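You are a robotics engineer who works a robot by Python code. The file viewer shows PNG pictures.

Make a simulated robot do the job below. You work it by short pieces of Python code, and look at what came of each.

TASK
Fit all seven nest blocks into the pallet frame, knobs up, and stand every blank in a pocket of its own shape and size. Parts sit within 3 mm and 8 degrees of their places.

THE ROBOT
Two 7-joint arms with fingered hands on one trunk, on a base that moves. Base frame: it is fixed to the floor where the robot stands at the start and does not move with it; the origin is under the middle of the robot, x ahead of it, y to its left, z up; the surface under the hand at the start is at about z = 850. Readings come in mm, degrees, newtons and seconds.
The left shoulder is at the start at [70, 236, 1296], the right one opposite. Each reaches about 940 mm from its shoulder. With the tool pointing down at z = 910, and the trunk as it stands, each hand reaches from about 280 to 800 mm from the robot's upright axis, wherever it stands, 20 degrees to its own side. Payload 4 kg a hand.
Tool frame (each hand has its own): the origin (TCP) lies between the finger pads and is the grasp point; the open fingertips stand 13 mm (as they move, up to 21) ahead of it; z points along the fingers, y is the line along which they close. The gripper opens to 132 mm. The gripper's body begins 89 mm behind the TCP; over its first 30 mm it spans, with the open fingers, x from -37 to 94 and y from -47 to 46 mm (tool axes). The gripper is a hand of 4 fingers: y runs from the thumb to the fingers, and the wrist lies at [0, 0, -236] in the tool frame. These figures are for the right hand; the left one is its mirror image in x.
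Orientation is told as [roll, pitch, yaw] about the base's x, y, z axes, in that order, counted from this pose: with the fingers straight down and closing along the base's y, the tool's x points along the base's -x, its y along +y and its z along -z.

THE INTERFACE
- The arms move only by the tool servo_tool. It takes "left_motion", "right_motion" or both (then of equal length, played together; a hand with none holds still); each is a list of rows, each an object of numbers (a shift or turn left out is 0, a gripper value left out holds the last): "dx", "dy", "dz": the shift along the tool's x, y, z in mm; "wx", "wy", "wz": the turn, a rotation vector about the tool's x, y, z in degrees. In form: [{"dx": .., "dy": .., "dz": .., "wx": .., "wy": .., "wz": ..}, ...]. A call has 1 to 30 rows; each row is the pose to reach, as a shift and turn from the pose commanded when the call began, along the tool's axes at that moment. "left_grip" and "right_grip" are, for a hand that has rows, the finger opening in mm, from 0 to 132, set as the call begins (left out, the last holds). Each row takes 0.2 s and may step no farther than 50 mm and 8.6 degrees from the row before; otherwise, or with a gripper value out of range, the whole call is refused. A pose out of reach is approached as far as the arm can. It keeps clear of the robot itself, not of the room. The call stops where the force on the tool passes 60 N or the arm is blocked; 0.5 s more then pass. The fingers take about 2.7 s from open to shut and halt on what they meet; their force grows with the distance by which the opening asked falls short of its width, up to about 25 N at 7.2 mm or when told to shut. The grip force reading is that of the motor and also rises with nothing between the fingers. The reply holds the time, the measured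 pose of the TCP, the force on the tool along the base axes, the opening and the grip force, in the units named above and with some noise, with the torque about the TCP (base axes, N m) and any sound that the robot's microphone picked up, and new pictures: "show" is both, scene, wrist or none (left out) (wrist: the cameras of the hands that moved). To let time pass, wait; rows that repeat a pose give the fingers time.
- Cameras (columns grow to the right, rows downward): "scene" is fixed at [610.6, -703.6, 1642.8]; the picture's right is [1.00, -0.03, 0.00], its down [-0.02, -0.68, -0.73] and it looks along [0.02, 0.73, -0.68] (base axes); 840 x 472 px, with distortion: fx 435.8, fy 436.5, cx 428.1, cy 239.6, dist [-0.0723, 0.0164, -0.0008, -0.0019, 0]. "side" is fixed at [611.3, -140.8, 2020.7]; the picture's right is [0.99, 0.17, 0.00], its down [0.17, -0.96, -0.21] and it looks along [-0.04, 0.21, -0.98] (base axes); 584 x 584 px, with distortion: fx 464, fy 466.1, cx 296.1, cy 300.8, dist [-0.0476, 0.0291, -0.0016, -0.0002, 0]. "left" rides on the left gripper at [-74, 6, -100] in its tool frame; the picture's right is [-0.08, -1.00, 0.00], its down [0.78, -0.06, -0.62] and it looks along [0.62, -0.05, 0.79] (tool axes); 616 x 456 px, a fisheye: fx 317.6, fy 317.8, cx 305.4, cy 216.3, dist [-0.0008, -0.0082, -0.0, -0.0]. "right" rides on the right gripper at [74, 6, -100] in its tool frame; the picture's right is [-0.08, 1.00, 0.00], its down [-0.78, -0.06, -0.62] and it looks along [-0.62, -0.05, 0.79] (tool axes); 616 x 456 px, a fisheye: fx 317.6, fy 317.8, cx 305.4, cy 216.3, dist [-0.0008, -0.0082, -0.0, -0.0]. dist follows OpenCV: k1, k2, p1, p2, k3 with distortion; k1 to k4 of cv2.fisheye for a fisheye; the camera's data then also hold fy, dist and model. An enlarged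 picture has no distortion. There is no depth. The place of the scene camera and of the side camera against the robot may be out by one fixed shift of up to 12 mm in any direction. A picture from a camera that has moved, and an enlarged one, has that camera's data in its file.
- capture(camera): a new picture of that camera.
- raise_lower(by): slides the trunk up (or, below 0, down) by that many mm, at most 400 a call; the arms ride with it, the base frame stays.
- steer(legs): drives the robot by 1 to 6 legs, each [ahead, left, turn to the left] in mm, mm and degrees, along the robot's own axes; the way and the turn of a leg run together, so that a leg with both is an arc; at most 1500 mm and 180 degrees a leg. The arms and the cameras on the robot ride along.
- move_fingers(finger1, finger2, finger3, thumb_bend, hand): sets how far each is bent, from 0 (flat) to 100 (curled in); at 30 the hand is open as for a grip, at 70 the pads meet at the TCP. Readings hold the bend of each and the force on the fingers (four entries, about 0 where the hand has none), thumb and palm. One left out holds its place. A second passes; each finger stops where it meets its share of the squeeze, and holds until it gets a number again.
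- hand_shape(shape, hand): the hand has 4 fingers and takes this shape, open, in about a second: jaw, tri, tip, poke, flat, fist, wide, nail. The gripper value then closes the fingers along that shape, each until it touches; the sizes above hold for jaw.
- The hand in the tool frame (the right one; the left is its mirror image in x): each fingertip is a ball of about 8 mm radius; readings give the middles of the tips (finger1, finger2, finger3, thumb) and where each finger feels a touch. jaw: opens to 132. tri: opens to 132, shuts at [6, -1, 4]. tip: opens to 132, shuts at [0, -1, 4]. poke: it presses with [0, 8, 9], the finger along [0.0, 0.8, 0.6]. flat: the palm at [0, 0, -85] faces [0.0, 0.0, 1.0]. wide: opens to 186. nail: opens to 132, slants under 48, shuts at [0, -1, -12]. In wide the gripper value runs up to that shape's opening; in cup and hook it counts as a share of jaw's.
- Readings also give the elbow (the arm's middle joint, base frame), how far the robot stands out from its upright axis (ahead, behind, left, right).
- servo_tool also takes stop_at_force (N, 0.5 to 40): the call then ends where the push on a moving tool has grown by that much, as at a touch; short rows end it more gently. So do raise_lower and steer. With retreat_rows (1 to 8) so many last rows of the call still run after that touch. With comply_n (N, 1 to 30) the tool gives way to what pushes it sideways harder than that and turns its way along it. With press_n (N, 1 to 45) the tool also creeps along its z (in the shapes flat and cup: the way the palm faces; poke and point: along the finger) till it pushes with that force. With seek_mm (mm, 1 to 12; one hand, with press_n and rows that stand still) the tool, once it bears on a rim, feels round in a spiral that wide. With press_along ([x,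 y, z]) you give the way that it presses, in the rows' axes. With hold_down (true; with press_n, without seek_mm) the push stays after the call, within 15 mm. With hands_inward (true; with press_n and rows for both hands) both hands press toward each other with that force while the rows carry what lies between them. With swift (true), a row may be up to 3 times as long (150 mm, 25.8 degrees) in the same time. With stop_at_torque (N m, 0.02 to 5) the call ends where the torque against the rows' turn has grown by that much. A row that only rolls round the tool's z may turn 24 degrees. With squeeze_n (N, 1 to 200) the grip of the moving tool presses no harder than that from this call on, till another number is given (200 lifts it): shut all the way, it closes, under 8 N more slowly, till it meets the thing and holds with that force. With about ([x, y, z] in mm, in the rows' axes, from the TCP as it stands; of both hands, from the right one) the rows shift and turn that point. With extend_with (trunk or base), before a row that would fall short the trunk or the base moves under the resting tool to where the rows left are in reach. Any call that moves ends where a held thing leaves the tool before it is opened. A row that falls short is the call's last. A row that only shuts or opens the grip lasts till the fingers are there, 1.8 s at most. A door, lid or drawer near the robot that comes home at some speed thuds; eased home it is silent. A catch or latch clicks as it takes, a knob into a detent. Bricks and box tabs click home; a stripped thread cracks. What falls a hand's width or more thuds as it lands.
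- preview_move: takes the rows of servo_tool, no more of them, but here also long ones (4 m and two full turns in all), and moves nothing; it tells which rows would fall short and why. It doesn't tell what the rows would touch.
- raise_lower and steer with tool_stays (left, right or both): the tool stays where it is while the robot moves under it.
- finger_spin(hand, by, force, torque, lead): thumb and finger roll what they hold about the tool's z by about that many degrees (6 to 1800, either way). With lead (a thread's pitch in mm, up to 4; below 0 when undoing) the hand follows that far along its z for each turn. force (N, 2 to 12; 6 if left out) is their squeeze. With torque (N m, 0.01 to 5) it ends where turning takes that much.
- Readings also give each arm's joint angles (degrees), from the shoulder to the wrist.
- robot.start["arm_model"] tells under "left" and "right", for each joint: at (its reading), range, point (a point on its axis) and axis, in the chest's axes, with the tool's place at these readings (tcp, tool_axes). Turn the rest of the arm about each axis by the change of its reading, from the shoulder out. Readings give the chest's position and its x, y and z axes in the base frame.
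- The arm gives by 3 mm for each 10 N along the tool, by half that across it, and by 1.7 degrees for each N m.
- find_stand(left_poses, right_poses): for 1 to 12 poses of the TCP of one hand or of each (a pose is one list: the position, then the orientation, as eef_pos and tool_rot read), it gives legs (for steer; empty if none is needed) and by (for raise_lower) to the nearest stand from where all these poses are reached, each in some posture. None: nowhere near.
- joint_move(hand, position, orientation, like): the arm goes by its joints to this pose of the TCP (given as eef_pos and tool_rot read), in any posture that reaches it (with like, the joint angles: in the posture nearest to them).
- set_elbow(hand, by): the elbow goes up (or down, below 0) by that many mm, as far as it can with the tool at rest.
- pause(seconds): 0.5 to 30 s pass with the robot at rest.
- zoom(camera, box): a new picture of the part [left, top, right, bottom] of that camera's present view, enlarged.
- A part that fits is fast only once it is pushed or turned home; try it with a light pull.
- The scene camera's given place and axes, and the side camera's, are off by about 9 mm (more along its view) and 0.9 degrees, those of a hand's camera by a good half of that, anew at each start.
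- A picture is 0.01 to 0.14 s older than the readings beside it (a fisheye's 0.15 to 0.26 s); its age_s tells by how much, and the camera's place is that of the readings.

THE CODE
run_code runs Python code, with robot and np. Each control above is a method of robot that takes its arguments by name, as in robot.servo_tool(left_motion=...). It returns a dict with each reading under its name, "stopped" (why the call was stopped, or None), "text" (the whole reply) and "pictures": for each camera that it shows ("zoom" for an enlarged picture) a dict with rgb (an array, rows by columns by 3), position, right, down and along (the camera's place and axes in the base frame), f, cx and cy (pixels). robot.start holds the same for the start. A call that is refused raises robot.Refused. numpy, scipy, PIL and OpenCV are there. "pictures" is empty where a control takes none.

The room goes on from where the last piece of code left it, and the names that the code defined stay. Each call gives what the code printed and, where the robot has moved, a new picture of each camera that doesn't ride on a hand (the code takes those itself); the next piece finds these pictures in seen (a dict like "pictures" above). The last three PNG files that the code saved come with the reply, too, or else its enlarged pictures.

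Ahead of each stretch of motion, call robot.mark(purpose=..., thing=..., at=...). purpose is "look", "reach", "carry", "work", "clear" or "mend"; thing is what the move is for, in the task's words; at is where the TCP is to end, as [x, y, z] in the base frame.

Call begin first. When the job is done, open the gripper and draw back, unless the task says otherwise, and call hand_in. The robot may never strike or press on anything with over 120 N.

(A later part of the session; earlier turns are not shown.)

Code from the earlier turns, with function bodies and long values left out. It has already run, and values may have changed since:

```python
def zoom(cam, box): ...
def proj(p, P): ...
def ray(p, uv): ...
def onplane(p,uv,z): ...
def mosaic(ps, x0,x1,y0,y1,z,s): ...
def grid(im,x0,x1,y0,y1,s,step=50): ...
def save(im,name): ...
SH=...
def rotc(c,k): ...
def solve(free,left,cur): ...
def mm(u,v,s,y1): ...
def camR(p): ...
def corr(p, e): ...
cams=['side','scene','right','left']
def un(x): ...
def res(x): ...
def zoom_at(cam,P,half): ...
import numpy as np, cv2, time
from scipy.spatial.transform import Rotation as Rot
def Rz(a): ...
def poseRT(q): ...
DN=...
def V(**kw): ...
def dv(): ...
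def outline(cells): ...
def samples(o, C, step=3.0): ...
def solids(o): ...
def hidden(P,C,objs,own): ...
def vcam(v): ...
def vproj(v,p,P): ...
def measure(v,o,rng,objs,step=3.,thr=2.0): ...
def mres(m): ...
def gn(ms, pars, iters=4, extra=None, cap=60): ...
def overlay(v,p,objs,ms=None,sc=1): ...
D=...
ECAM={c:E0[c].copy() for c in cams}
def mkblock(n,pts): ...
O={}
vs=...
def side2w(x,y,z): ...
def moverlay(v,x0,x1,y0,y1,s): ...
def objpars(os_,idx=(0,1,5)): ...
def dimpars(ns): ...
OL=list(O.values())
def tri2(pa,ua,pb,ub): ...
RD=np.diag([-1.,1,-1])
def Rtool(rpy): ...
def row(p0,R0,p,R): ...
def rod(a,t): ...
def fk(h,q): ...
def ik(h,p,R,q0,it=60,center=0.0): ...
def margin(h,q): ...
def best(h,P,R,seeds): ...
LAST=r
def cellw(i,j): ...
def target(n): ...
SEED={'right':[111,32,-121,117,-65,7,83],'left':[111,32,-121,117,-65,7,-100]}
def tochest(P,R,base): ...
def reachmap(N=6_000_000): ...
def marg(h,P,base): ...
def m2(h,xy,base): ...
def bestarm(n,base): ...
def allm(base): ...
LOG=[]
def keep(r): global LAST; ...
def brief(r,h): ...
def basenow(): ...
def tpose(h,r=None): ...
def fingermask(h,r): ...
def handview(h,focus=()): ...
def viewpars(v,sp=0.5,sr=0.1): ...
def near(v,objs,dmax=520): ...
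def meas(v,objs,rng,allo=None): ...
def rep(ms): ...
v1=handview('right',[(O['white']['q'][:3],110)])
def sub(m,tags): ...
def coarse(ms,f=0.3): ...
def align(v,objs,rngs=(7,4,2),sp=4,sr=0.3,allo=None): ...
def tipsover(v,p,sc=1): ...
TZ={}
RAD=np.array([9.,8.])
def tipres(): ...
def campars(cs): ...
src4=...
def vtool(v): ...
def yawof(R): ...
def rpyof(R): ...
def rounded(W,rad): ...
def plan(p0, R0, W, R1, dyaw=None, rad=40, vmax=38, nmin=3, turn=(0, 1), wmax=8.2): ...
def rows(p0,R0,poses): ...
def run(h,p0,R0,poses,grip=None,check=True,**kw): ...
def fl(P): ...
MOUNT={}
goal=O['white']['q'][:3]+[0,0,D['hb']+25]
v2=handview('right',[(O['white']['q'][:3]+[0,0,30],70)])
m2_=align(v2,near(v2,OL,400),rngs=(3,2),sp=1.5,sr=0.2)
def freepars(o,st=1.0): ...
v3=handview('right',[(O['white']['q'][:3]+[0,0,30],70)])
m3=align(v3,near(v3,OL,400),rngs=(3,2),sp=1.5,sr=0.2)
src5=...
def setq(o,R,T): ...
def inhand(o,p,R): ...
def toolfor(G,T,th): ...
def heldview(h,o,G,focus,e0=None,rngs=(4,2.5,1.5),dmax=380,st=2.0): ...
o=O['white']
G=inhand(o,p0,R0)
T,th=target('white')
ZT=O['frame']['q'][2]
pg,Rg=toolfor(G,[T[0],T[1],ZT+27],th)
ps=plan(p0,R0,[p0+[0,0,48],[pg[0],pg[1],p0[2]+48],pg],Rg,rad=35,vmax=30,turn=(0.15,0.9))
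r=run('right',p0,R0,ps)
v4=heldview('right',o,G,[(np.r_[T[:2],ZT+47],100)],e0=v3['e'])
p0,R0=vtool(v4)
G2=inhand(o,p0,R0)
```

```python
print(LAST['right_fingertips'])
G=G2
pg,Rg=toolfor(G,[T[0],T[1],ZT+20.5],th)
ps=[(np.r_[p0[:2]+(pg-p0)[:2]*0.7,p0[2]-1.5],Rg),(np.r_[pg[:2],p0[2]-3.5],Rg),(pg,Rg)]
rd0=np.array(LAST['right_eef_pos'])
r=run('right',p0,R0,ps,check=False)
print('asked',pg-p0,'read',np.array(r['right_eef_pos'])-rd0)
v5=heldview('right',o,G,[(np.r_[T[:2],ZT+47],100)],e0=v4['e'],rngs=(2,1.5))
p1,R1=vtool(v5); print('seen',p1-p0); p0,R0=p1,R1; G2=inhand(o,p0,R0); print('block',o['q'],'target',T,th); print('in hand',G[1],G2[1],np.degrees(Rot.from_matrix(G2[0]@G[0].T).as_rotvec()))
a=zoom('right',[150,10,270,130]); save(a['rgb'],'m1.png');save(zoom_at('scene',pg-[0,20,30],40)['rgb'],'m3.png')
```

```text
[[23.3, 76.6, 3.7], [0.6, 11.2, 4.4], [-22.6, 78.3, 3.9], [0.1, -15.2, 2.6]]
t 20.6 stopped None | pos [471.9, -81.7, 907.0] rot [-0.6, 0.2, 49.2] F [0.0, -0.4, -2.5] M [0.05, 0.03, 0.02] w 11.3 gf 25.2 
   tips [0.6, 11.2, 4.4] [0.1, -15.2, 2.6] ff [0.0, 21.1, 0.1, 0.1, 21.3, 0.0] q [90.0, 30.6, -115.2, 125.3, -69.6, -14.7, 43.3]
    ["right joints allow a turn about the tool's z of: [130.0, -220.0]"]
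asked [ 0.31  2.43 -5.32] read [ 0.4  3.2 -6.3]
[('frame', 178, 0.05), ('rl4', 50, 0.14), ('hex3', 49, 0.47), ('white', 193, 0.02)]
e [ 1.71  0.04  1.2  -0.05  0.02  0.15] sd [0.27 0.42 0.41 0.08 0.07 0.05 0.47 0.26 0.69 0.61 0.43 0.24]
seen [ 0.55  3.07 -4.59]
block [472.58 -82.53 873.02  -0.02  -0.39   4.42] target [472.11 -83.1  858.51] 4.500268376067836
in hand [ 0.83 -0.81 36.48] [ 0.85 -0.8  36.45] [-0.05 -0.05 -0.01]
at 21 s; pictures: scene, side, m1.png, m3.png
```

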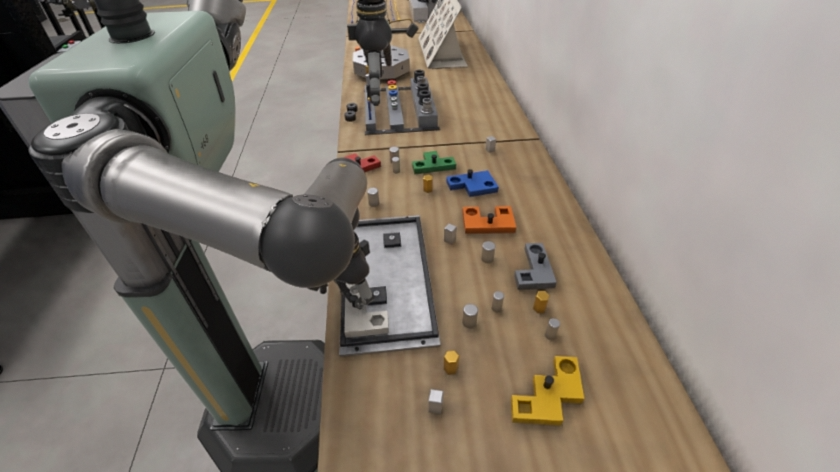

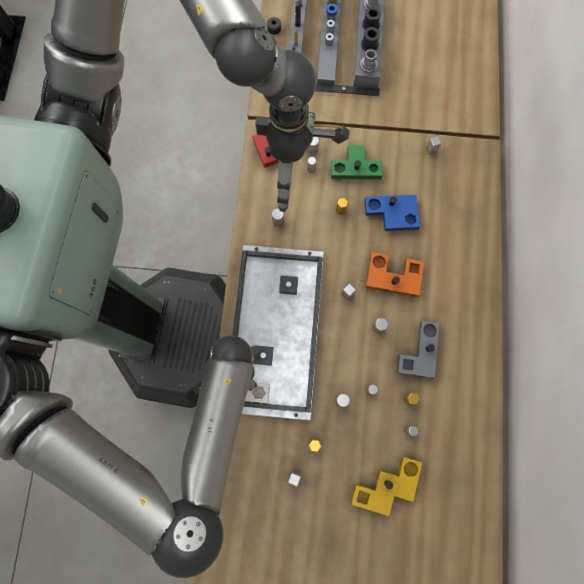

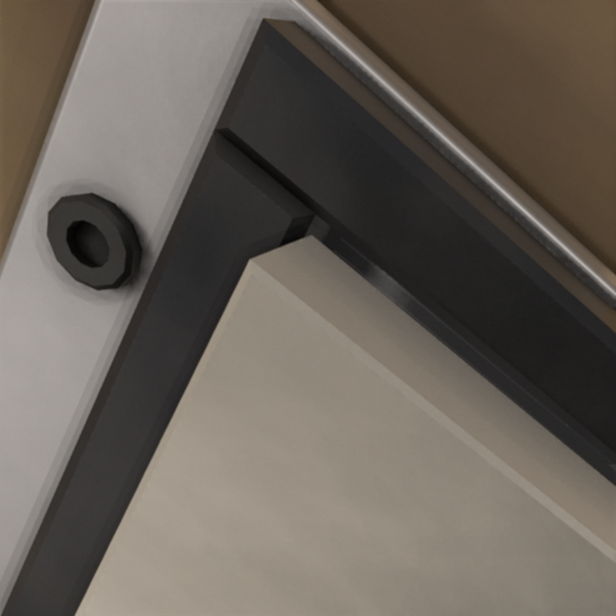

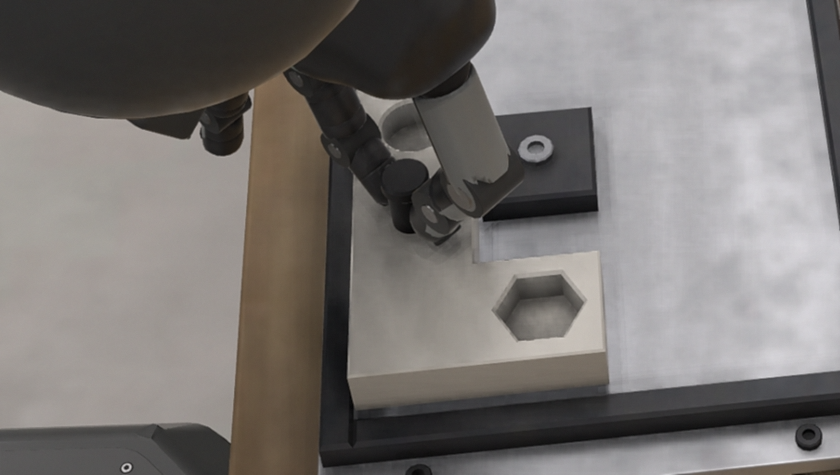

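```python
for l in LOG[-6:]: print(l['t'],l['right_bend'],l['right_fingertips'][0],l['right_grip_width'])
G=G2
pg,Rg=toolfor(G,[T[0]+0.1,T[1]+0.2,T[2]-3],th)
ps=[(np.r_[pg[:2],z],R0) for z in np.linspace(p0[2],pg[2],7)[1:]]
r=run('right',p0,R0,ps,check=False,stop_at_force=6)
v6=heldview('right',o,G,[(np.r_[T[:2],ZT+27],100)],e0=v5['e'],rngs=(2,1.5))
p1,R1=vtool(v6); print('seen',p1-p0); p0,R0=p1,R1; G2=inhand(o,p0,R0); print('block',o['q'],'target',T,th); print('in hand',G[1],G2[1],np.degrees(Rot.from_matrix(G2[0]@G[0].T).as_rotvec()))
a=zoom('right',[150,10,270,130]); save(a['rgb'],'m1.png');save(zoom_at('scene',T+[0,-20,20],40)['rgb'],'m3.png')
```

```text
11.1 [2.0, 30.0, 2.0, 30.0] [22.9, 101.8, -12.4] 131.9
13.4 [1.0, 57.0, 1.0, 55.0] [22.9, 101.8, -12.4] 46.0
14.2 [1.0, 57.0, 1.0, 56.0] [22.7, 102.8, -12.2] 44.8
16.5 [15.0, 68.0, 15.0, 66.0] [22.6, 90.1, -1.9] 12.3
19.7 [27.0, 69.0, 26.0, 66.0] [23.3, 76.6, 3.7] 11.3
20.6 [27.0, 69.0, 26.0, 66.0] [23.3, 76.6, 3.7] 11.3
t 22.5 stopped stopped in row 6 (right hand): the force on the tool changed by as much as was asked; the commanded pose now lies on the row's line, as far along as the tool got | pos [472.5, -82.1, 892.9] rot [-0.6, 0.2, 49.2] F [0.2, -1.0, -1.5] M [0.04, 0.07, 0.01] w 11.4 gf 24.7 
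   tips [-0.6, 10.7, 4.1] [0.1, -15.2, 2.6] ff [0.0, 21.7, 0.0, 0.1, 22.1, 0.1] q [88.5, 30.4, -115.8, 124.0, -68.7, -16.1, 42.0]
    ["right joints allow a turn about the tool's z of: [130.0, -220.0]", "stopped in row 6 (right hand): the force on the tool changed by as much as was asked; the commanded pose now lies on the row's line, as far along as the tool got"]
[('frame', 164, 0.04), ('rl4', 48, 0.16), ('hex3', 36, 0.46), ('white', 145, 0.02)]
e [1.97 0.84 1.17 0.03 0.03 0.11] sd [0.35 0.43 0.45 0.09 0.08 0.06 0.6  0.26 0.78 0.58 0.45 0.21]
seen [  0.25  -0.22 -13.45]
block [472.64 -82.78 859.67   0.12  -0.08   4.66] target [472.11 -83.1  858.51] 4.500268376067836
in hand [ 0.85 -0.8  36.45] [ 0.99 -0.66 36.35] [-0.35  0.09 -0.2 ]
at 22 s; pictures: scene, side, m1.png, m3.png
```

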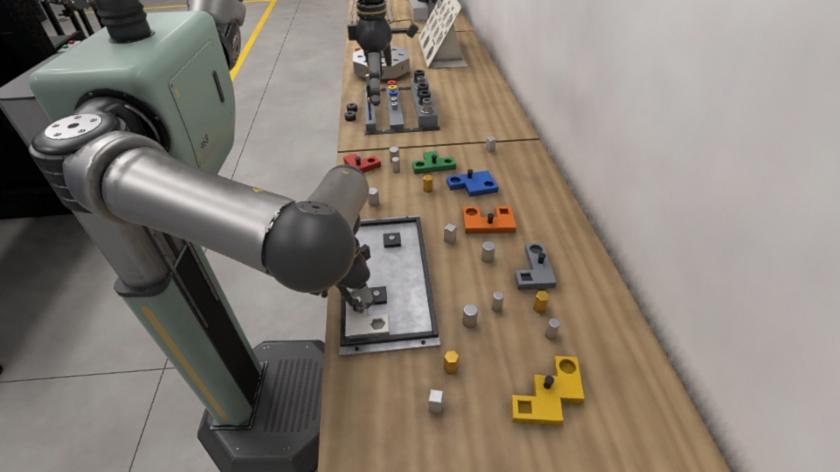

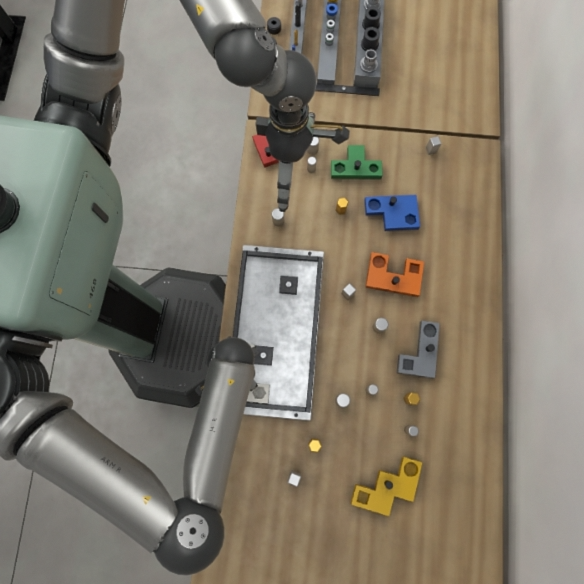

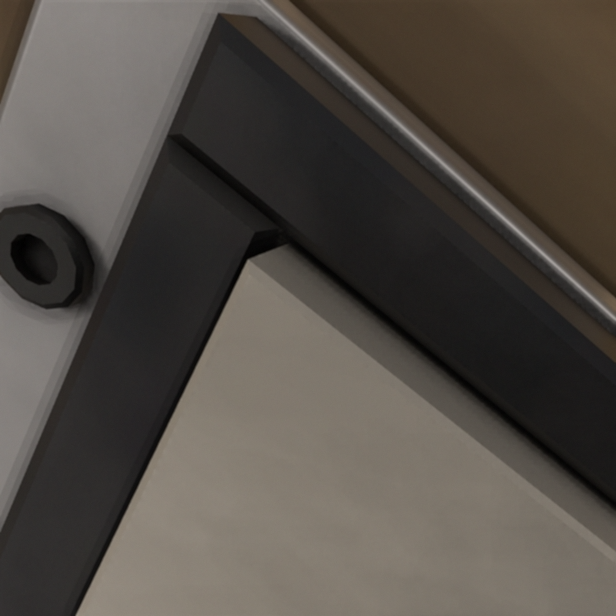

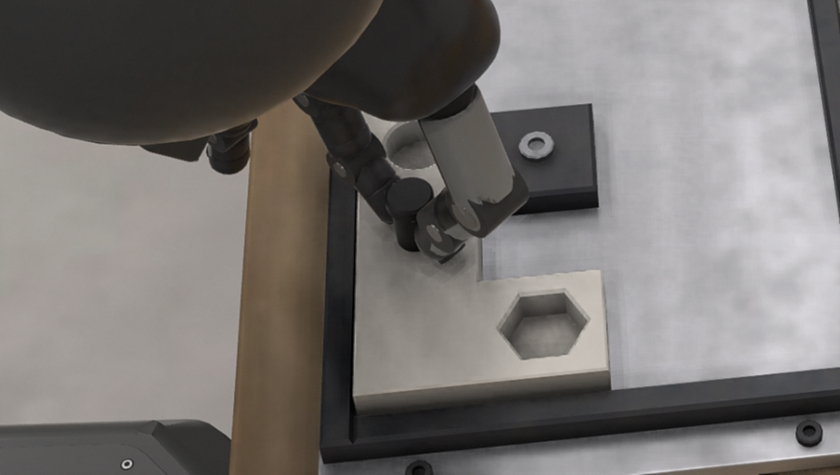

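```python
def tooluv(v,uv,x):
    Rm,m=MOUNT[v['cam']]; p=v['pics'][0]; d=Rm@(camR(p).T@ray(p,np.array(uv,float)/2)); return m+d*(x-m[0])/d[0]
for nm,v,L in [('closed',v3,[((735,397),9),((850,509),10),((440,426),10),((283,530),11)]),('44',v2,[((803,400),9),((914,519),10),((358,436),10),((225,552),11),((1096,335),32),((1071,433),33)]),('spare in',v4,[((993,299),32),((1024,413),33)]),('open',v1,[((952,405),9),((235,444),10),((220,555),11)])]:
    print(nm,[tooluv(v,uv,x).round(0) for uv,x in L])
```

```text
closed [array([ 9., 29., -9.]), array([ 10.,  42., -40.]), array([ 10., -25., -14.]), array([ 11., -47., -40.])]
44 [array([  9.,  41., -11.]), array([ 10.,  51., -44.]), array([ 10., -41., -15.]), array([ 11., -57., -45.]), array([ 32.,  87., -29.]), array([ 33.,  64., -54.])]
spare in [array([ 32.,  72., -17.]), array([ 33.,  59., -49.])]
open [array([  9.,  70., -16.]), array([ 10., -71., -14.]), array([ 11., -57., -45.])]
at 22 s; pictures: none, as the robot has not moved
```

```python
src6=r'''
def handballs(w,spare=('out',)):
    k=(w-12)/32.; li=lambda a,b: np.array(a,float)+(np.array(b,float)-np.array(a,float))*k
    ch=[([np.r_[0,li((11.3,4.4),(30,4.6))],np.r_[0,li((29,-9),(41,-11))],np.r_[0,li((42,-40),(51,-44))]],(8.4,10.5,11.5)),
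        ([np.r_[0,li((-15.2,2.8),(-31.5,3))],np.r_[0,li((-25,-14),(-41,-15))],np.r_[0,li((-47,-40),(-57,-45))]],(9.7,11.5,12.5))]
    SP={'out':[(102,-12.2),(87,-29),(64,-54)],'mid':[(90,-2),(80,-22),(62,-52)],'in':[(77,4),(72,-17),(59,-49)]}
    for s in spare:
        for x in(23,-23): ch.append(([np.r_[x,a] for a in SP[s]],(8.4,10.5,11.5)))
    P=[];Rr=[]
    for c,r in ch:
        for i in range(2):
            for u in np.linspace(0,1,6): P.append(c[i]+(c[i+1]-c[i])*u); Rr.append(r[i]+(r[i+1]-r[i])*u)
    return np.array(P),np.array(Rr)
def sdist(P,o,top_only=False):
    R,T=poseRT(o['q']); p=(P-T)@R; k=o['kind']; out=[]
    def prism(d2,z0,z1):
        dz=np.maximum(p[:,2]-z1,z0-p[:,2]); return np.where((d2>0)&(dz>0),np.hypot(d2,dz),np.maximum(d2,dz))
    if k in('rs','rl'): return prism(np.hypot(p[:,0],p[:,1])-D[k],0,D['hbl'])
    if k=='block' and top_only: return prism(np.hypot(p[:,0],p[:,1])-D['rk'],0,D['hk'])
    for H,z0,z1 in solids(o):
        d=p[:,:2]@H[:,:2].T-H[:,2]
        d2=np.where(d.max(1)>0,np.linalg.norm(np.maximum(d,0),axis=1),d.max(1)) if len(H)==4 else d.max(1)
        out.append(prism(d2,z0,z1))
    return np.min(out,0)
def clearance(p,R,w,spare,objs,top_only=True):
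    B,r=handballs(w,spare); P=p+B@R.T; best=(99,None)
    for o in objs:
        if np.linalg.norm(o['q'][:2]-p[:2])>260 or (top_only and o['kind']=='frame'): continue
        d=(sdist(P,o,top_only)-r).min()
        if d<best[0]: best=(round(float(d),1),o['name'])
    return best
def j7at(h,P,base):
    p,R=tochest(P,Rtool([0,0,90]),base); s=np.array(SEED[h],float); s[6]=0
    q,m=best(h,p,R,[s]); 
    if q is None: return None
    c=90+q[6] if h=='right' else 90-q[6]
    return round(c-165),round(c+165),round(m)
'''
exec(src6); open('lib6.py','w').write(src6)
import copy
BA=basenow(); BB=(255,105,-8,1341)
state={n:copy.deepcopy(o_) for n,o_ in O.items()}
for n,h,base in [('red','left',BA),('green','left',BA),('blue','left',BA),('yellow','right',BB),('gray','right',BB),('orange','left',BB),('orange','right',BB)]:
    o_=O[n]; com=np.mean(SH[n]['cells'],0); a=np.degrees(np.arctan2(com[1],com[0]))+o_['q'][5]-90; Tn,thn=target(n); dth=(thn-o_['q'][5]+180)%360-180
    print(n,h,'turn',round(dth),'range pick',j7at(h,o_['q'][:3]+[0,0,60],base),'place',j7at(h,Tn+[0,0,60],base))
    oth=[s for k,s in state.items() if k!=n]
    for y in (a,a+180):
        print('   yaw',round(y%360),'->',round((y+dth)%360),[ (dy,clearance(o_['q'][:3]+[0,0,37],Rtool([0,0,y+dy]),40,('out','mid','in'),oth),clearance(Tn+[0,0,37],Rtool([0,0,y+dy+dth]),36,('out','mid','in'),oth)) for dy in(-20,0,20)])
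    state[n]['q'][:]=[*Tn,0,0,thn]
```

```text
red left turn 154 range pick (-12, 318, 15) place (-58, 272, 19)
   yaw 346 -> 140 [(-20, (22.0, 'rl1'), (76.9, 'sq2')), (0, (51.1, 'rl1'), (90.0, 'sq2')), (20, (76.7, 'rl1'), (91.4, 'sq2'))]
   yaw 166 -> 320 [(-20, (63.1, 'rl1'), (45.4, 'sq2')), (0, (70.0, 'rl2'), (60.3, 'hex1')), (20, (57.3, 'rl2'), (67.6, 'hex1'))]
green left turn 85 range pick (-5, 325, 17) place (-69, 261, 21)
   yaw 9 -> 95 [(-20, (42.3, 'hex1'), (90.3, 'red')), (0, (51.6, 'hex1'), (83.0, 'sq2')), (20, (42.0, 'rl1'), (72.6, 'sq2'))]
   yaw 189 -> 275 [(-20, (5.2, 'hex1'), (65.8, 'rl3')), (0, (0.6, 'hex1'), (37.8, 'sq2')), (20, (19.7, 'blue'), (15.4, 'sq2'))]
blue left turn 82 range pick (-4, 326, 16) place (-85, 245, 16)
   yaw 219 -> 301 [(-20, (92.2, 'orange'), (23.6, 'red')), (0, (91.0, 'hex1'), (24.8, 'red')), (20, (77.2, 'hex1'), (35.3, 'red'))]
   yaw 39 -> 121 [(-20, (99, None), (78.6, 'red')), (0, (74.2, 'hex1'), (77.7, 'red')), (20, (45.1, 'hex1'), (85.9, 'red'))]
yellow right turn -169 range pick (-140, 190, 18) place (-47, 283, 14)
   yaw 218 -> 50 [(-20, (78.0, 'rs3'), (3.8, 'blue')), (0, (93.1, 'rs3'), (-5.3, 'blue')), (20, (99, None), (22.7, 'blue'))]
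   yaw 38 -> 230 [(-20, (36.0, 'rs3'), (40.2, 'blue')), (0, (66.0, 'hex3'), (24.1, 'green')), (20, (62.8, 'hex3'), (-1.7, 'green'))]
gray right turn 3 range pick None place (-81, 249, 19)
   yaw 136 -> 140 [(-20, (41.2, 'rl3'), (24.5, 'white')), (0, (19.8, 'hex2'), (56.8, 'white')), (20, (3.2, 'hex2'), (68.0, 'hex3'))]
   yaw 316 -> 320 [(-20, (75.7, 'rl3'), (39.8, 'rl4')), (0, (69.0, 'hex2'), (57.1, 'green')), (20, (59.5, 'hex2'), (24.9, 'green'))]
orange left turn 96 range pick (-56, 274, 19) place (-108, 222, 13)
   yaw 359 -> 95 [(-20, (48.6, 'rl3'), (15.6, 'gray')), (0, (48.2, 'rl3'), (5.2, 'white')), (20, (56.9, 'rl3'), (-4.2, 'white'))]
   yaw 179 -> 275 [(-20, (-5.0, 'rl3'), (-2.6, 'gray')), (0, (-4.9, 'rl3'), (17.0, 'gray')), (20, (11.7, 'rl3'), (29.0, 'green'))]
orange right turn 96 range pick None place (-67, 263, 13)
   yaw 359 -> 95 [(-20, (48.6, 'rl3'), (15.6, 'gray')), (0, (48.2, 'rl3'), (5.2, 'white')), (20, (56.9, 'rl3'), (-4.2, 'white'))]
   yaw 179 -> 275 [(-20, (-5.0, 'rl3'), (-2.6, 'gray')), (0, (-4.9, 'rl3'), (17.0, 'gray')), (20, (11.7, 'rl3'), (29.0, 'green'))]
at 22 s; pictures: none, as the robot has not moved
```

```python
goal=np.array([640,-300,1000.])
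ps=[(p0,R0)]+plan(p0,R0,[p0+[0,0,85],goal],Rtool([0,0,46]),rad=45,turn=(0.3,1))
robot.mark(purpose='clear',thing='white nest block',at=fl(goal))
r=run('right',p0,R0,ps,grip=40)
O['white']['q'][2:5]=[ZT+D['hp'],0,0]
vR=handview('right'); mR=align(vR,near(vR,OL,480),rngs=(4,2),sp=2,sr=0.2); print(vR['e']); rep(mR)
P=fl(O['red']['q'][:3]+[0,0,123]); yaw=0
p,R=tochest(P,Rtool([0,0,yaw]),basenow()); q,m=best('left',p,R,[SEED['left']]); print(q,m)
robot.mark(purpose='reach',thing='red nest block',at=P)
r=keep(robot.joint_move(hand='left',position=P,orientation=[0,0,yaw],like=[float(a) for a in q])); brief(r,'left')
vL=handview('left',[(O['red']['q'][:3],100)]); mL=align(vL,near(vL,OL,480),rngs=(5,3,2),sp=2,sr=0.2); print(vL['e']); rep(mL)
save(overlay(vL,vL['pics'][0],OL,sc=2),'m1.png'); save(overlay(vR,vR['pics'][0],OL,sc=2),'m2.png')
```

```text
t 27.4 stopped None | pos [641.6, -301.1, 999.8] rot [0.1, -0.3, 46.1] F [1.1, -0.2, -0.1] M [0.0, -0.02, 0.02] w 41.8 gf 0.0 
   tips [0.2, 27.8, 4.9] [-0.5, -30.2, 2.8] ff [0.0, 0.1, 0.1, 0.0, 0.0, 0.0] q [106.8, 52.4, -119.3, 97.3, -72.7, 8.1, -2.5]
    ["right joints allow a turn about the tool's z of: [170.0, -170.0]"]
[-0.06  0.72 -1.45  0.08 -0.08  0.05]
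[('white', 105, 0.2), ('yellow', 37, 0.17), ('frame', 166, 0.43), ('hex2', 84, 0.34), ('rs3', 80, 0.17), ('hex3', 37, 0.12), ('sq3', 90, 0.16)]
[  54.54   95.    -67.72  125.59  -77.77   -5.1  -149.45] 6.226751049713911
t 31.4 stopped None | pos [431.2, 502.7, 974.8] rot [0.0, 0.3, 0.1] F [0.1, -1.1, 0.4] M [0.01, -0.05, 0.0] w 132.1 gf 0.0 
   tips [-0.6, 74.3, 5.0] [0.0, -75.6, 4.4] ff [0.1, 0.1, 0.1, 0.1, 0.1, 0.1] q [49.3, 94.4, -61.3, 126.5, -78.8, -4.8, -147.6]
[ 1.21  0.24 -0.75 -0.02 -0.05 -0.05]
[('red', 149, 0.02), ('rl2', 87, 0.15)]
at 31 s; pictures: scene, side, m1.png, m2.png
```

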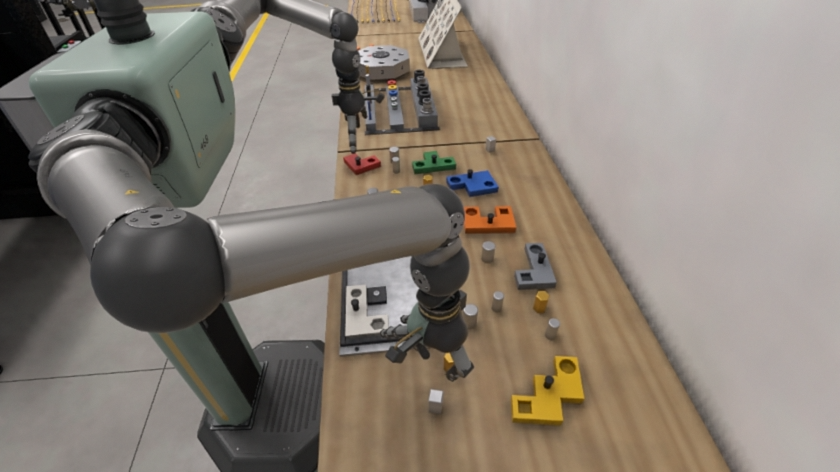

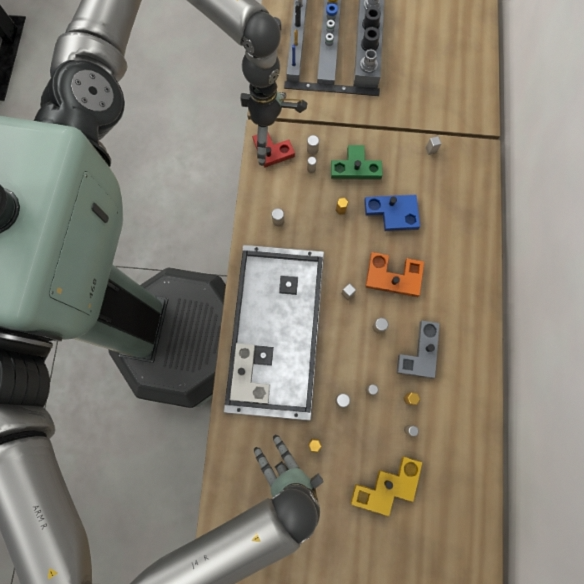

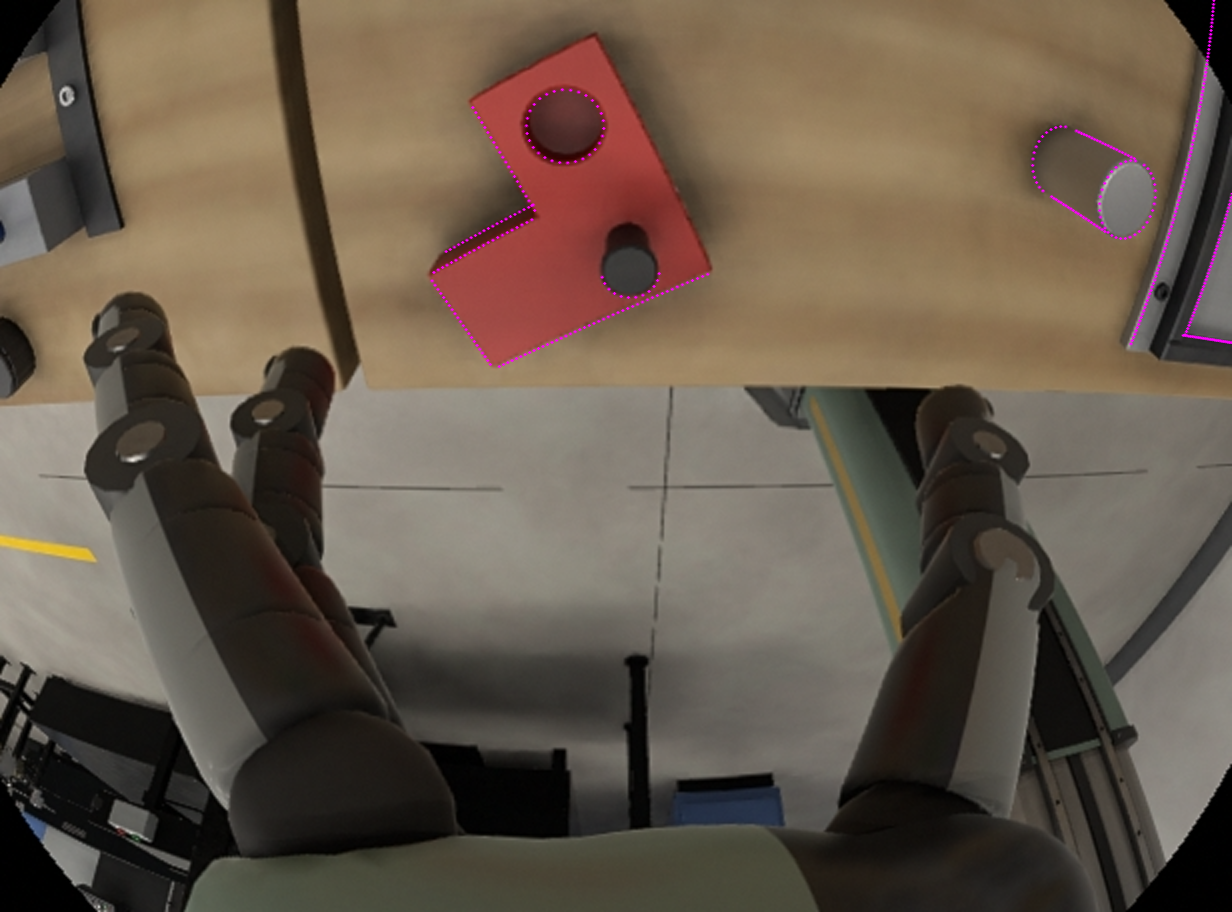

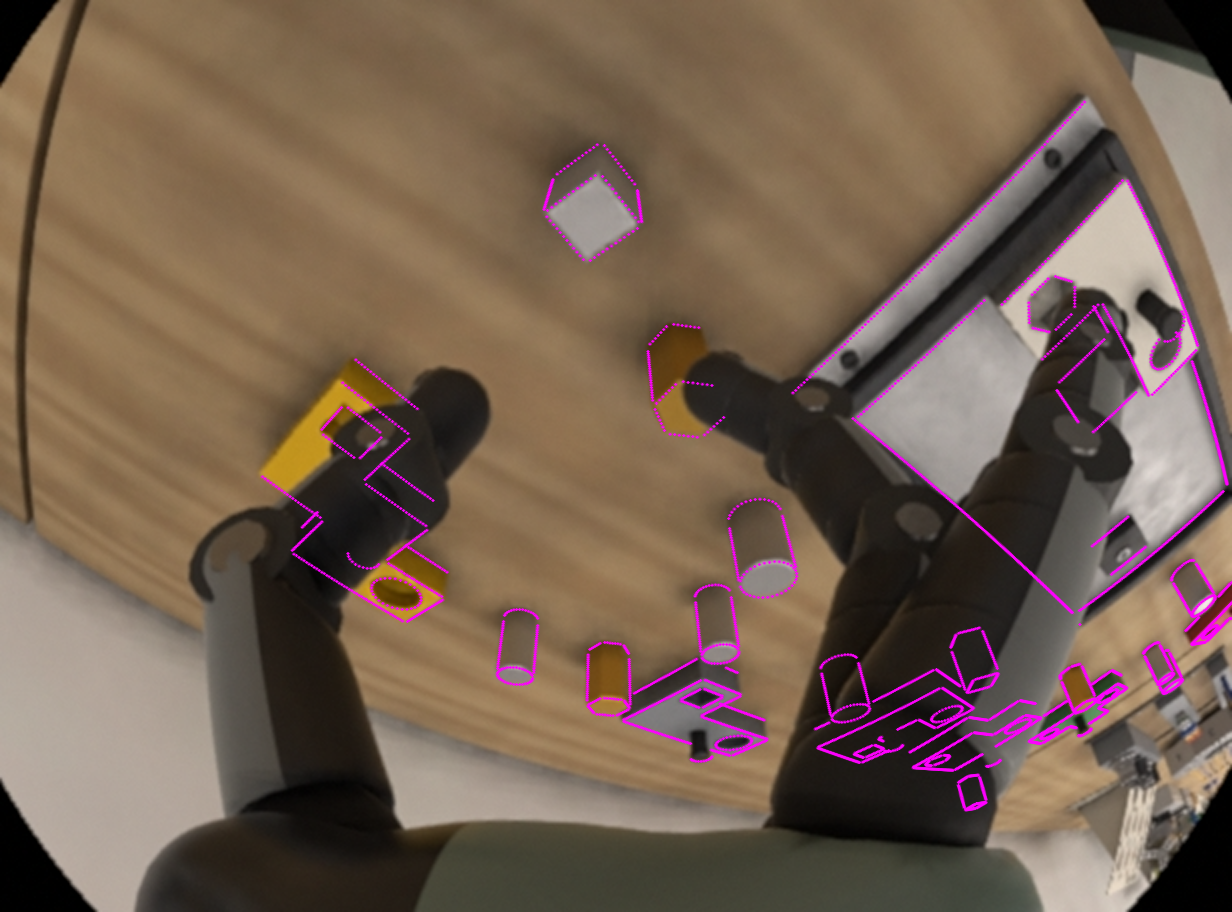

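```python
s=open('lib1.py').read()
s=s.replace("'rk','hk','one']","'rk','hk','chw','chb','chk','one']")
# silhouette of a chamfered top edge: the lower chamfer edge if seen steeply, else the upper
s=s.replace("def samples(o,C,step=3.):","""def chs(name,n,v):
    return V(**{name:[0,0,-1]}) if v[2]>-(v@n) else V(**{name:-n})
def samples(o,C,step=3.):""")
s=s.replace("if f<0: seg(A+up,B+up,nn[i],'top')","if f<0: e=chs('chb',nn[i],v); seg(A+up+e,B+up+e,nn[i],'top')")
s=s.replace("elif f>0.12: seg(A+up,B+up,nn[i],'topn'); seg(A,B,nn[i],'bot')","elif f>0.12: e=V(chb=[0,0,-1]); seg(A+up+e,B+up+e,nn[i],'topn'); seg(A,B,nn[i],'bot')\n            else: seg(A,B,nn[i],'bot')")
s=s.replace("elif f<-0.08: z=V(hw=[0,0,1],one=n*0.6); seg","elif f<-0.02: z=V(hw=[0,0,1])+chs('chw',-n,v); seg")
s=s.replace("elif f<-0.08: z=V(hpost=[0,0,1]); seg","elif f<-0.02: z=V(hpost=[0,0,1])+chs('chw',n,v); seg")
s=s.replace("if f<0: out.append((A+up+V(one=-0.3*n),t,n,'btop'))","if f<0: out.append((A+up+chs('chk',n,v),t,n,'btop'))")
s=s.replace("out.append((A+up+V(one=-0.3*n),t,n,'btopn'))","out.append((A+up+V(chk=-0.5*n-[0,0,.5]),t,n,'btopn'))")
s=s.replace("e=V(one=-0.3*n)\n","e=chs('chk',n,v) if f<0 else V(chk=-0.5*n-[0,0,.5])\n")
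s=s.replace("'btopn':0.3","'btopn':0.15").replace("'topn':0.5","'topn':0.25")
open('lib1.py','w').write(s); exec(s)
D.update(chw=1.2,chb=0.8,chk=1.0)
old=copy.deepcopy(O['white']); old['q'][:]=[469.18,-298.82,851.77,0,0,-2.23]
base_objs=[old if a is O['white'] else a for a in OL]
def snap(v,q): 
    w=dict(name='white',kind='block',q=np.array(q,float)); return [w if a is O['white'] else a for a in OL],w
o4,w4=snap(v4,[471.66,-85.3,877.58,0.38,0.27,5.28]); o5,w5=snap(v5,[472.58,-82.53,873.02,-0.02,-0.39,4.42])
VIEWS=[(v,base_objs,2000) for v in vs.values()]+[(v1,base_objs,520),(v2,base_objs,400),(v4,o4,400),(v5,o5,400),(vR,list(OL),480),(vL,list(OL),480)]
for it in range(2):
    MS=[m for v,ob,dm in VIEWS for m in meas(v,near(v,ob,dm),1.2,ob)]
    onT=[a for a in base_objs]
    zpar=([a['q'] for a in onT]+[O['white']['q']],2,0,None,lambda m:True)
    pars=campars(cams)+objpars(onT+[O['white']])+dimpars([n for n in DN if n not in('one','pa')])+[zpar]+[p for v,_,_ in VIEWS if 'e' in v for p in viewpars(v,1.0,0.08)]+freepars(w4)+freepars(w5)+[([O['white']['q']],2,O['white']['q'][2],1,lambda m:m['o'] is O['white'])]+[([RAD],0,9.7,.5,lambda m:False),([RAD],1,8.3,.5,lambda m:False)]
    sd=gn(MS,pars,4,extra=tipres)
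for c in cams: print(c,ECAM[c])
print({k:round(float(v),2) for k,v in D.items()})
for v,_,_ in VIEWS: print(v['cam'],v.get('e'),np.median(np.abs(np.concatenate([mres(m) for m in MS if m['v'] is v]))).round(3))
for n,a in O.items(): print(n,a['q'])
print(target('white'))
for h in('right','left'):
    p=corr(TZ[h][0],ECAM[h]); P,R=tpose(h,v1['r']); print(h,R.T@(p['position']-P),MOUNT[h][1],np.degrees(Rot.from_matrix(R.T@camR(p)@MOUNT[h][0].T).as_rotvec()))
```

```text
side [ 0.92 -3.76  7.66  0.23  0.11  0.16]
scene [  0.98 -14.81  11.91  -0.04   0.12   0.5 ]
right [ 7.4   0.46 -3.45 -0.18 -0.07  0.17]
left [-7.52 -0.52 -3.23  0.06  0.12  0.35]
{'c': 45.95, 'g': 0.35, 'hb': 19.44, 'fa': 92.32, 'fb': 184.17, 'hp': 6.63, 'hw': 18.14, 'pw': 22.49, 'hpost': 18.0, 'pa': 105.0, 'pb': 213.67, 'rs': 11.86, 'rl': 15.77, 'sq': 12.05, 'hex': 13.48, 'hbl': 46.48, 'Prs': 12.35, 'Prl': 16.38, 'Psq': 12.42, 'Phex': 13.9, 'rk': 8.92, 'hk': 44.57, 'one': 1.0, 'chw': 0.82, 'chb': -0.53, 'chk': 1.21}
side None 0.078
scene None 0.1
right [-1.05 -0.12 -0.6  -0.03 -0.03 -0.07] 0.139
left [-0.67 -0.31  1.63 -0.02  0.02  0.03] 0.102
right [ 0.07 -1.2  -0.96  0.    0.07 -0.04] 0.073
right [-0.24  0.86  0.82  0.02 -0.05  0.01] 0.041
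right [ 1.33 -0.43 -0.35 -0.01 -0.   -0.03] 0.049
right [ 0.59 -0.13  0.5  -0.06 -0.04  0.09] 0.045
right [-0.22  0.27 -0.68  0.02  0.05  0.01] 0.127
left [ 0.13  0.39 -0.25  0.01 -0.01 -0.03] 0.059
white [471.48 -82.78 859.43   0.     0.     4.68]
yellow [ 853.41 -280.54  851.35    0.      0.     -6.85]
orange [809.05 204.03 851.35   0.     0.    -0.95]
blue [776.61 415.61 851.35   0.     0.    12.63]
green [671.09 502.67 851.35   0.     0.     9.22]
red [428.99 502.   851.35   0.     0.    30.85]
gray [913.54  49.16 851.35   0.     0.     1.15]
frame [530.89  36.57 851.35   0.     0.     4.61]
rl1 [543.63 547.84 851.35   0.     0.     0.  ]
rs1 [549.87 488.55 851.35   0.     0.     0.  ]
rl2 [486.87 324.94 851.35   0.     0.     0.  ]
hex1 [647.49 384.31 851.35   0.     0.   -12.67]
sq1 [868.95 603.07 851.35   0.     0.    25.64]
sq2 [697.48 158.19 851.35   0.     0.    52.79]
rl3 [787.85  86.12 851.35   0.     0.     0.  ]
rs2 [787.93 -72.68 851.35   0.     0.     0.  ]
rl4 [ 721.53 -109.11  851.35    0.      0.      0.  ]
hex2 [885.98 -78.13 851.35   0.     0.    29.84]
rs3 [ 893.89 -151.92  851.35    0.      0.      0.  ]
hex3 [ 671.77 -222.11  851.35    0.      0.     33.36]
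sq3 [ 636.9  -303.73  851.35    0.      0.    -11.71]
(array([471.42, -83.46, 857.99]), np.float64(4.605964194663214))
right [  75.9    11.43 -102.92] [  75.93   11.84 -102.49] [-0.01  0.02 -0.15]
left [ -75.65   11.27 -102.98] [ -75.91   10.95 -103.66] [ 0.    0.05 -0.07]
at 31 s; pictures: none, as the robot has not moved
```

```python
D.update(chb=0.,hb=20.)
for h in('right','left'):
    p=corr(TZ[h][0],ECAM[h]); P,R=tpose(h,v1['r']); MOUNT[h]=(R.T@camR(p),R.T@(p['position']-P))
ZT=O['frame']['q'][2]; ZF=ZT+8; O['white']['q'][2]=ZF
src7=r'''
def detach(n):
    # earlier views keep the old pose of a thing that is about to move
    O[n]=copy.deepcopy(O[n]); OL[:]=list(O.values()); return O[n]
def graspblock(n,yaw):
    R=Rtool([0,0,yaw]); return O[n]['q'][:3]-R@np.array([0,-1.1,36.5]),R
def look(h,focus=(),e0=None,dmax=450,rngs=(4,2),free=()):
    v=handview(h,focus)
    if e0 is not None: v['e'][:]=e0
    ob=near(v,OL,dmax); m=align(v,ob,rngs=rngs,sp=1.5,sr=0.1)
    if free:
        for rng in (1.5,0.8):
            m=meas(v,ob,rng); gn(m,viewpars(v,1.5,0.1)+[([a['q']],i,a['q'][i],(0.7,0.7,0,0,0,2)[i],lambda m,a=a:m['o'] is a) for a in free for i in((0,1) if a['kind'] in('rs','rl') else (0,1,5))],3)
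    rep(m); print('e',v['e']); v['ms']=m; v['objs']=list(OL); return v
def carrypath(p0,R0,pg,Rg,zc,dyaw=None,via=(),vmax=34,turn=(0.13,0.88),rad=35):
    return plan(p0,R0,[np.r_[p0[:2],zc]]+[np.r_[a[:2],zc] for a in via]+[np.r_[pg[:2],zc],pg],Rg,dyaw=dyaw,rad=rad,vmax=vmax,turn=turn)
def pathclear(p0,R0,ps,o=None,G=None,w=14,spare=('out','mid','in'),skip=()):
    # least room between the held thing (and the fingers) and everything else, along the path
    al=[(p0,R0)]+list(ps); out=[]
    if o is not None:
        if o['kind']=='block':
            L=outline(SH[o['name']]['cells'])*D['c']; pts=np.array([np.r_[L[i-1]+(L[i]-L[i-1])*u,0] for i in range(len(L)) for u in np.linspace(0,1,12)]+[[c[0]*46,c[1]*46,0] for c in SH[o['name']]['cells']])
        else:
            a=np.linspace(0,2*np.pi,24); pts=np.stack([np.cos(a),np.sin(a),0*a],1)*D[o['kind']]*{'sq':1.41,'hex':1.16}.get(o['kind'],1)
    others=[a for a in OL if a is not o and a['name'] not in skip]; bo=(99,None); bh=(99,None)
    for i in range(1,len(al)):
        for u in(0.5,1):
            p=al[i-1][0]+(al[i][0]-al[i-1][0])*u; R=al[i-1][1]@Rot.from_rotvec(Rot.from_matrix(al[i-1][1].T@al[i][1]).as_rotvec()*u).as_matrix()
            c=clearance(p,R,w,spare,others)
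            if c[0]<bh[0]: bh=c+(i,)
            if o is not None:
                P=p+(pts@G[0].T+G[1])@R.T
                for a in others:
                    if np.linalg.norm(a['q'][:2]-p[:2])<330:
                        d=sdist(P,a).min()
                        if d<bo[0]: bo=(round(float(d),1),a['name'],i)
    return dict(held=bo,hand=bh)
def cornererr(o,T,th):
    L=np.c_[outline(SH[o['name']]['cells'])*D['c'],np.zeros(len(outline(SH[o['name']]['cells'])))]; R,P=poseRT(o['q'])
    return (L@R.T+P-(L@Rz(th).T+T))@Rz(O['frame']['q'][5])
'''
exec(src7); open('lib7.py','w').write(src7)
h='left'; n='red'
p0,R0=vtool(vL); pk,Rk=graspblock(n,0)
ps=plan(p0,R0,[pk+[0,0,40],pk],Rk,nmin=9)
Gn=inhand(O[n],pk,Rk); T,th=target(n); T[2]=ZF
pg,Rg=toolfor(Gn,[T[0],T[1],ZT+23],th)
ps2=carrypath(pk,Rk,pg,Rg,pk[2]+68); print(len(ps),len(ps2),pathclear(pk,Rk,ps2,O[n],Gn))
print(robot.preview_move(left_motion=rows(p0,R0,[ps[-1]]+ps2[:29]))['text'])
```

```text
9 29 {'held': (4.9, 'frame', 29), 'hand': (45.4, 'rl2', 16)}
every row is in reach
left fingertips at the last pose, as now bent (base frame): [[519.0, 119.0, 924.0], [552.0, 134.0, 907.0], [560.0, 98.0, 924.0], [619.0, 268.0, 908.0]]
at 31 s; pictures: scene, side
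```

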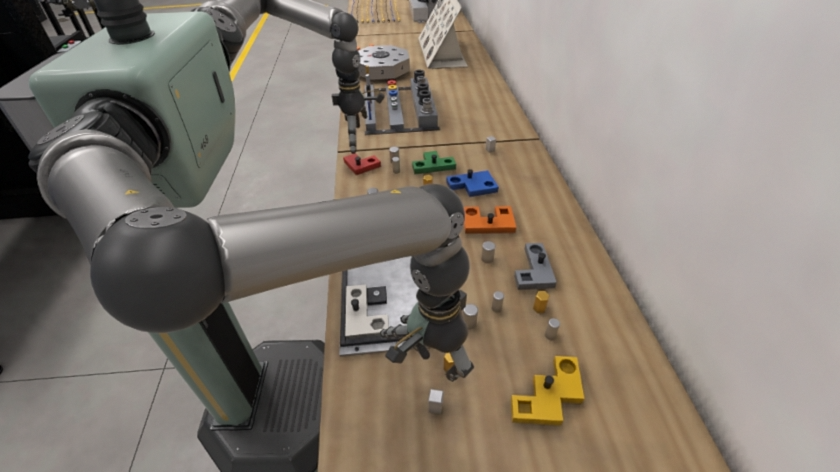

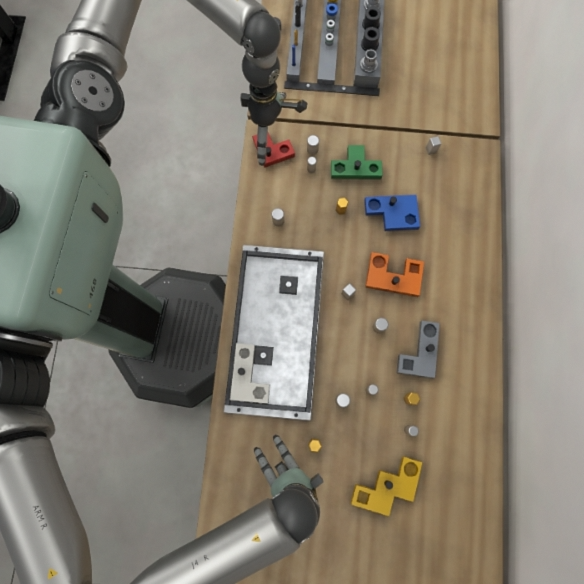

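```python
robot.mark(purpose='reach',thing='red nest block',at=fl(pk))
r=run(h,p0,R0,ps,grip=40,check=False)
v=look(h,[(O[n]['q'][:3]+[0,0,30],70)],e0=vL['e'],rngs=(3,2))
p0,R0=vtool(v); g=inhand(O[n],p0,R0)[1]; print('block in tool',g)
if abs(g[0])<1.3 and abs(g[1]+1.1)<2.5 and 34.5<g[2]<38.5:
    r=keep(robot.servo_tool(left_motion=[dict(dz=0)],left_grip=4)); brief(r,h); print(r['left_fingertips'])
    v=look(h,[(O[n]['q'][:3]+[0,0,30],70)],e0=v['e'],rngs=(2,)); p0,R0=vtool(v); print('block in tool',inhand(O[n],p0,R0)[1])
save(overlay(v,v['pics'][0],OL,sc=2),'m1.png'); save(tipsover(v,v['pics'][-1],1),'m2.png')
```

```text
t 33.6 stopped None | pos [426.8, 501.4, 889.8] rot [-0.1, -0.1, 0.1] F [0.2, -0.3, 0.0] M [0.01, 0.05, 0.0] w 38.9 gf 0.1 
   tips [0.3, 19.5, 2.8] [0.3, -32.0, 3.2] ff [0.1, 0.0, 0.1, 0.0, 0.0, 0.0] q [40.9, 90.0, -68.5, 120.1, -65.5, -13.5, -152.9]
    ["left joints allow a turn about the tool's z of: [10.0, -320.0]"]
[('red', 160, 0.04), ('rl2', 20, 0.23)]
e [ 0.32 -0.01  0.83 -0.01 -0.    0.03]
block in tool [-1.14  0.42 38.22]
t 35.7 stopped None | pos [426.8, 501.6, 889.7] rot [0.0, -0.2, 0.1] F [0.5, 0.7, 0.1] M [0.01, -0.01, -0.05] w 12.7 gf 24.8 
   tips [0.0, 11.9, 3.7] [0.5, -14.4, 2.0] ff [0.1, 22.6, 0.0, 0.0, 22.5, 0.0] q [40.9, 90.0, -68.5, 120.1, -65.5, -13.6, -152.9]
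    ["left joints allow a turn about the tool's z of: [10.0, -320.0]"]
[[-23.8, 93.2, -4.4], [0.0, 11.9, 3.7], [22.4, 93.2, -4.0], [0.5, -14.4, 2.0]]
[('red', 148, 0.18), ('rl2', 15, 0.37)]
e [ 0.45  0.34  0.79 -0.01  0.   -0.01]
block in tool [-0.99 -0.28 38.06]
at 36 s; pictures: scene, side, m1.png, m2.png
```

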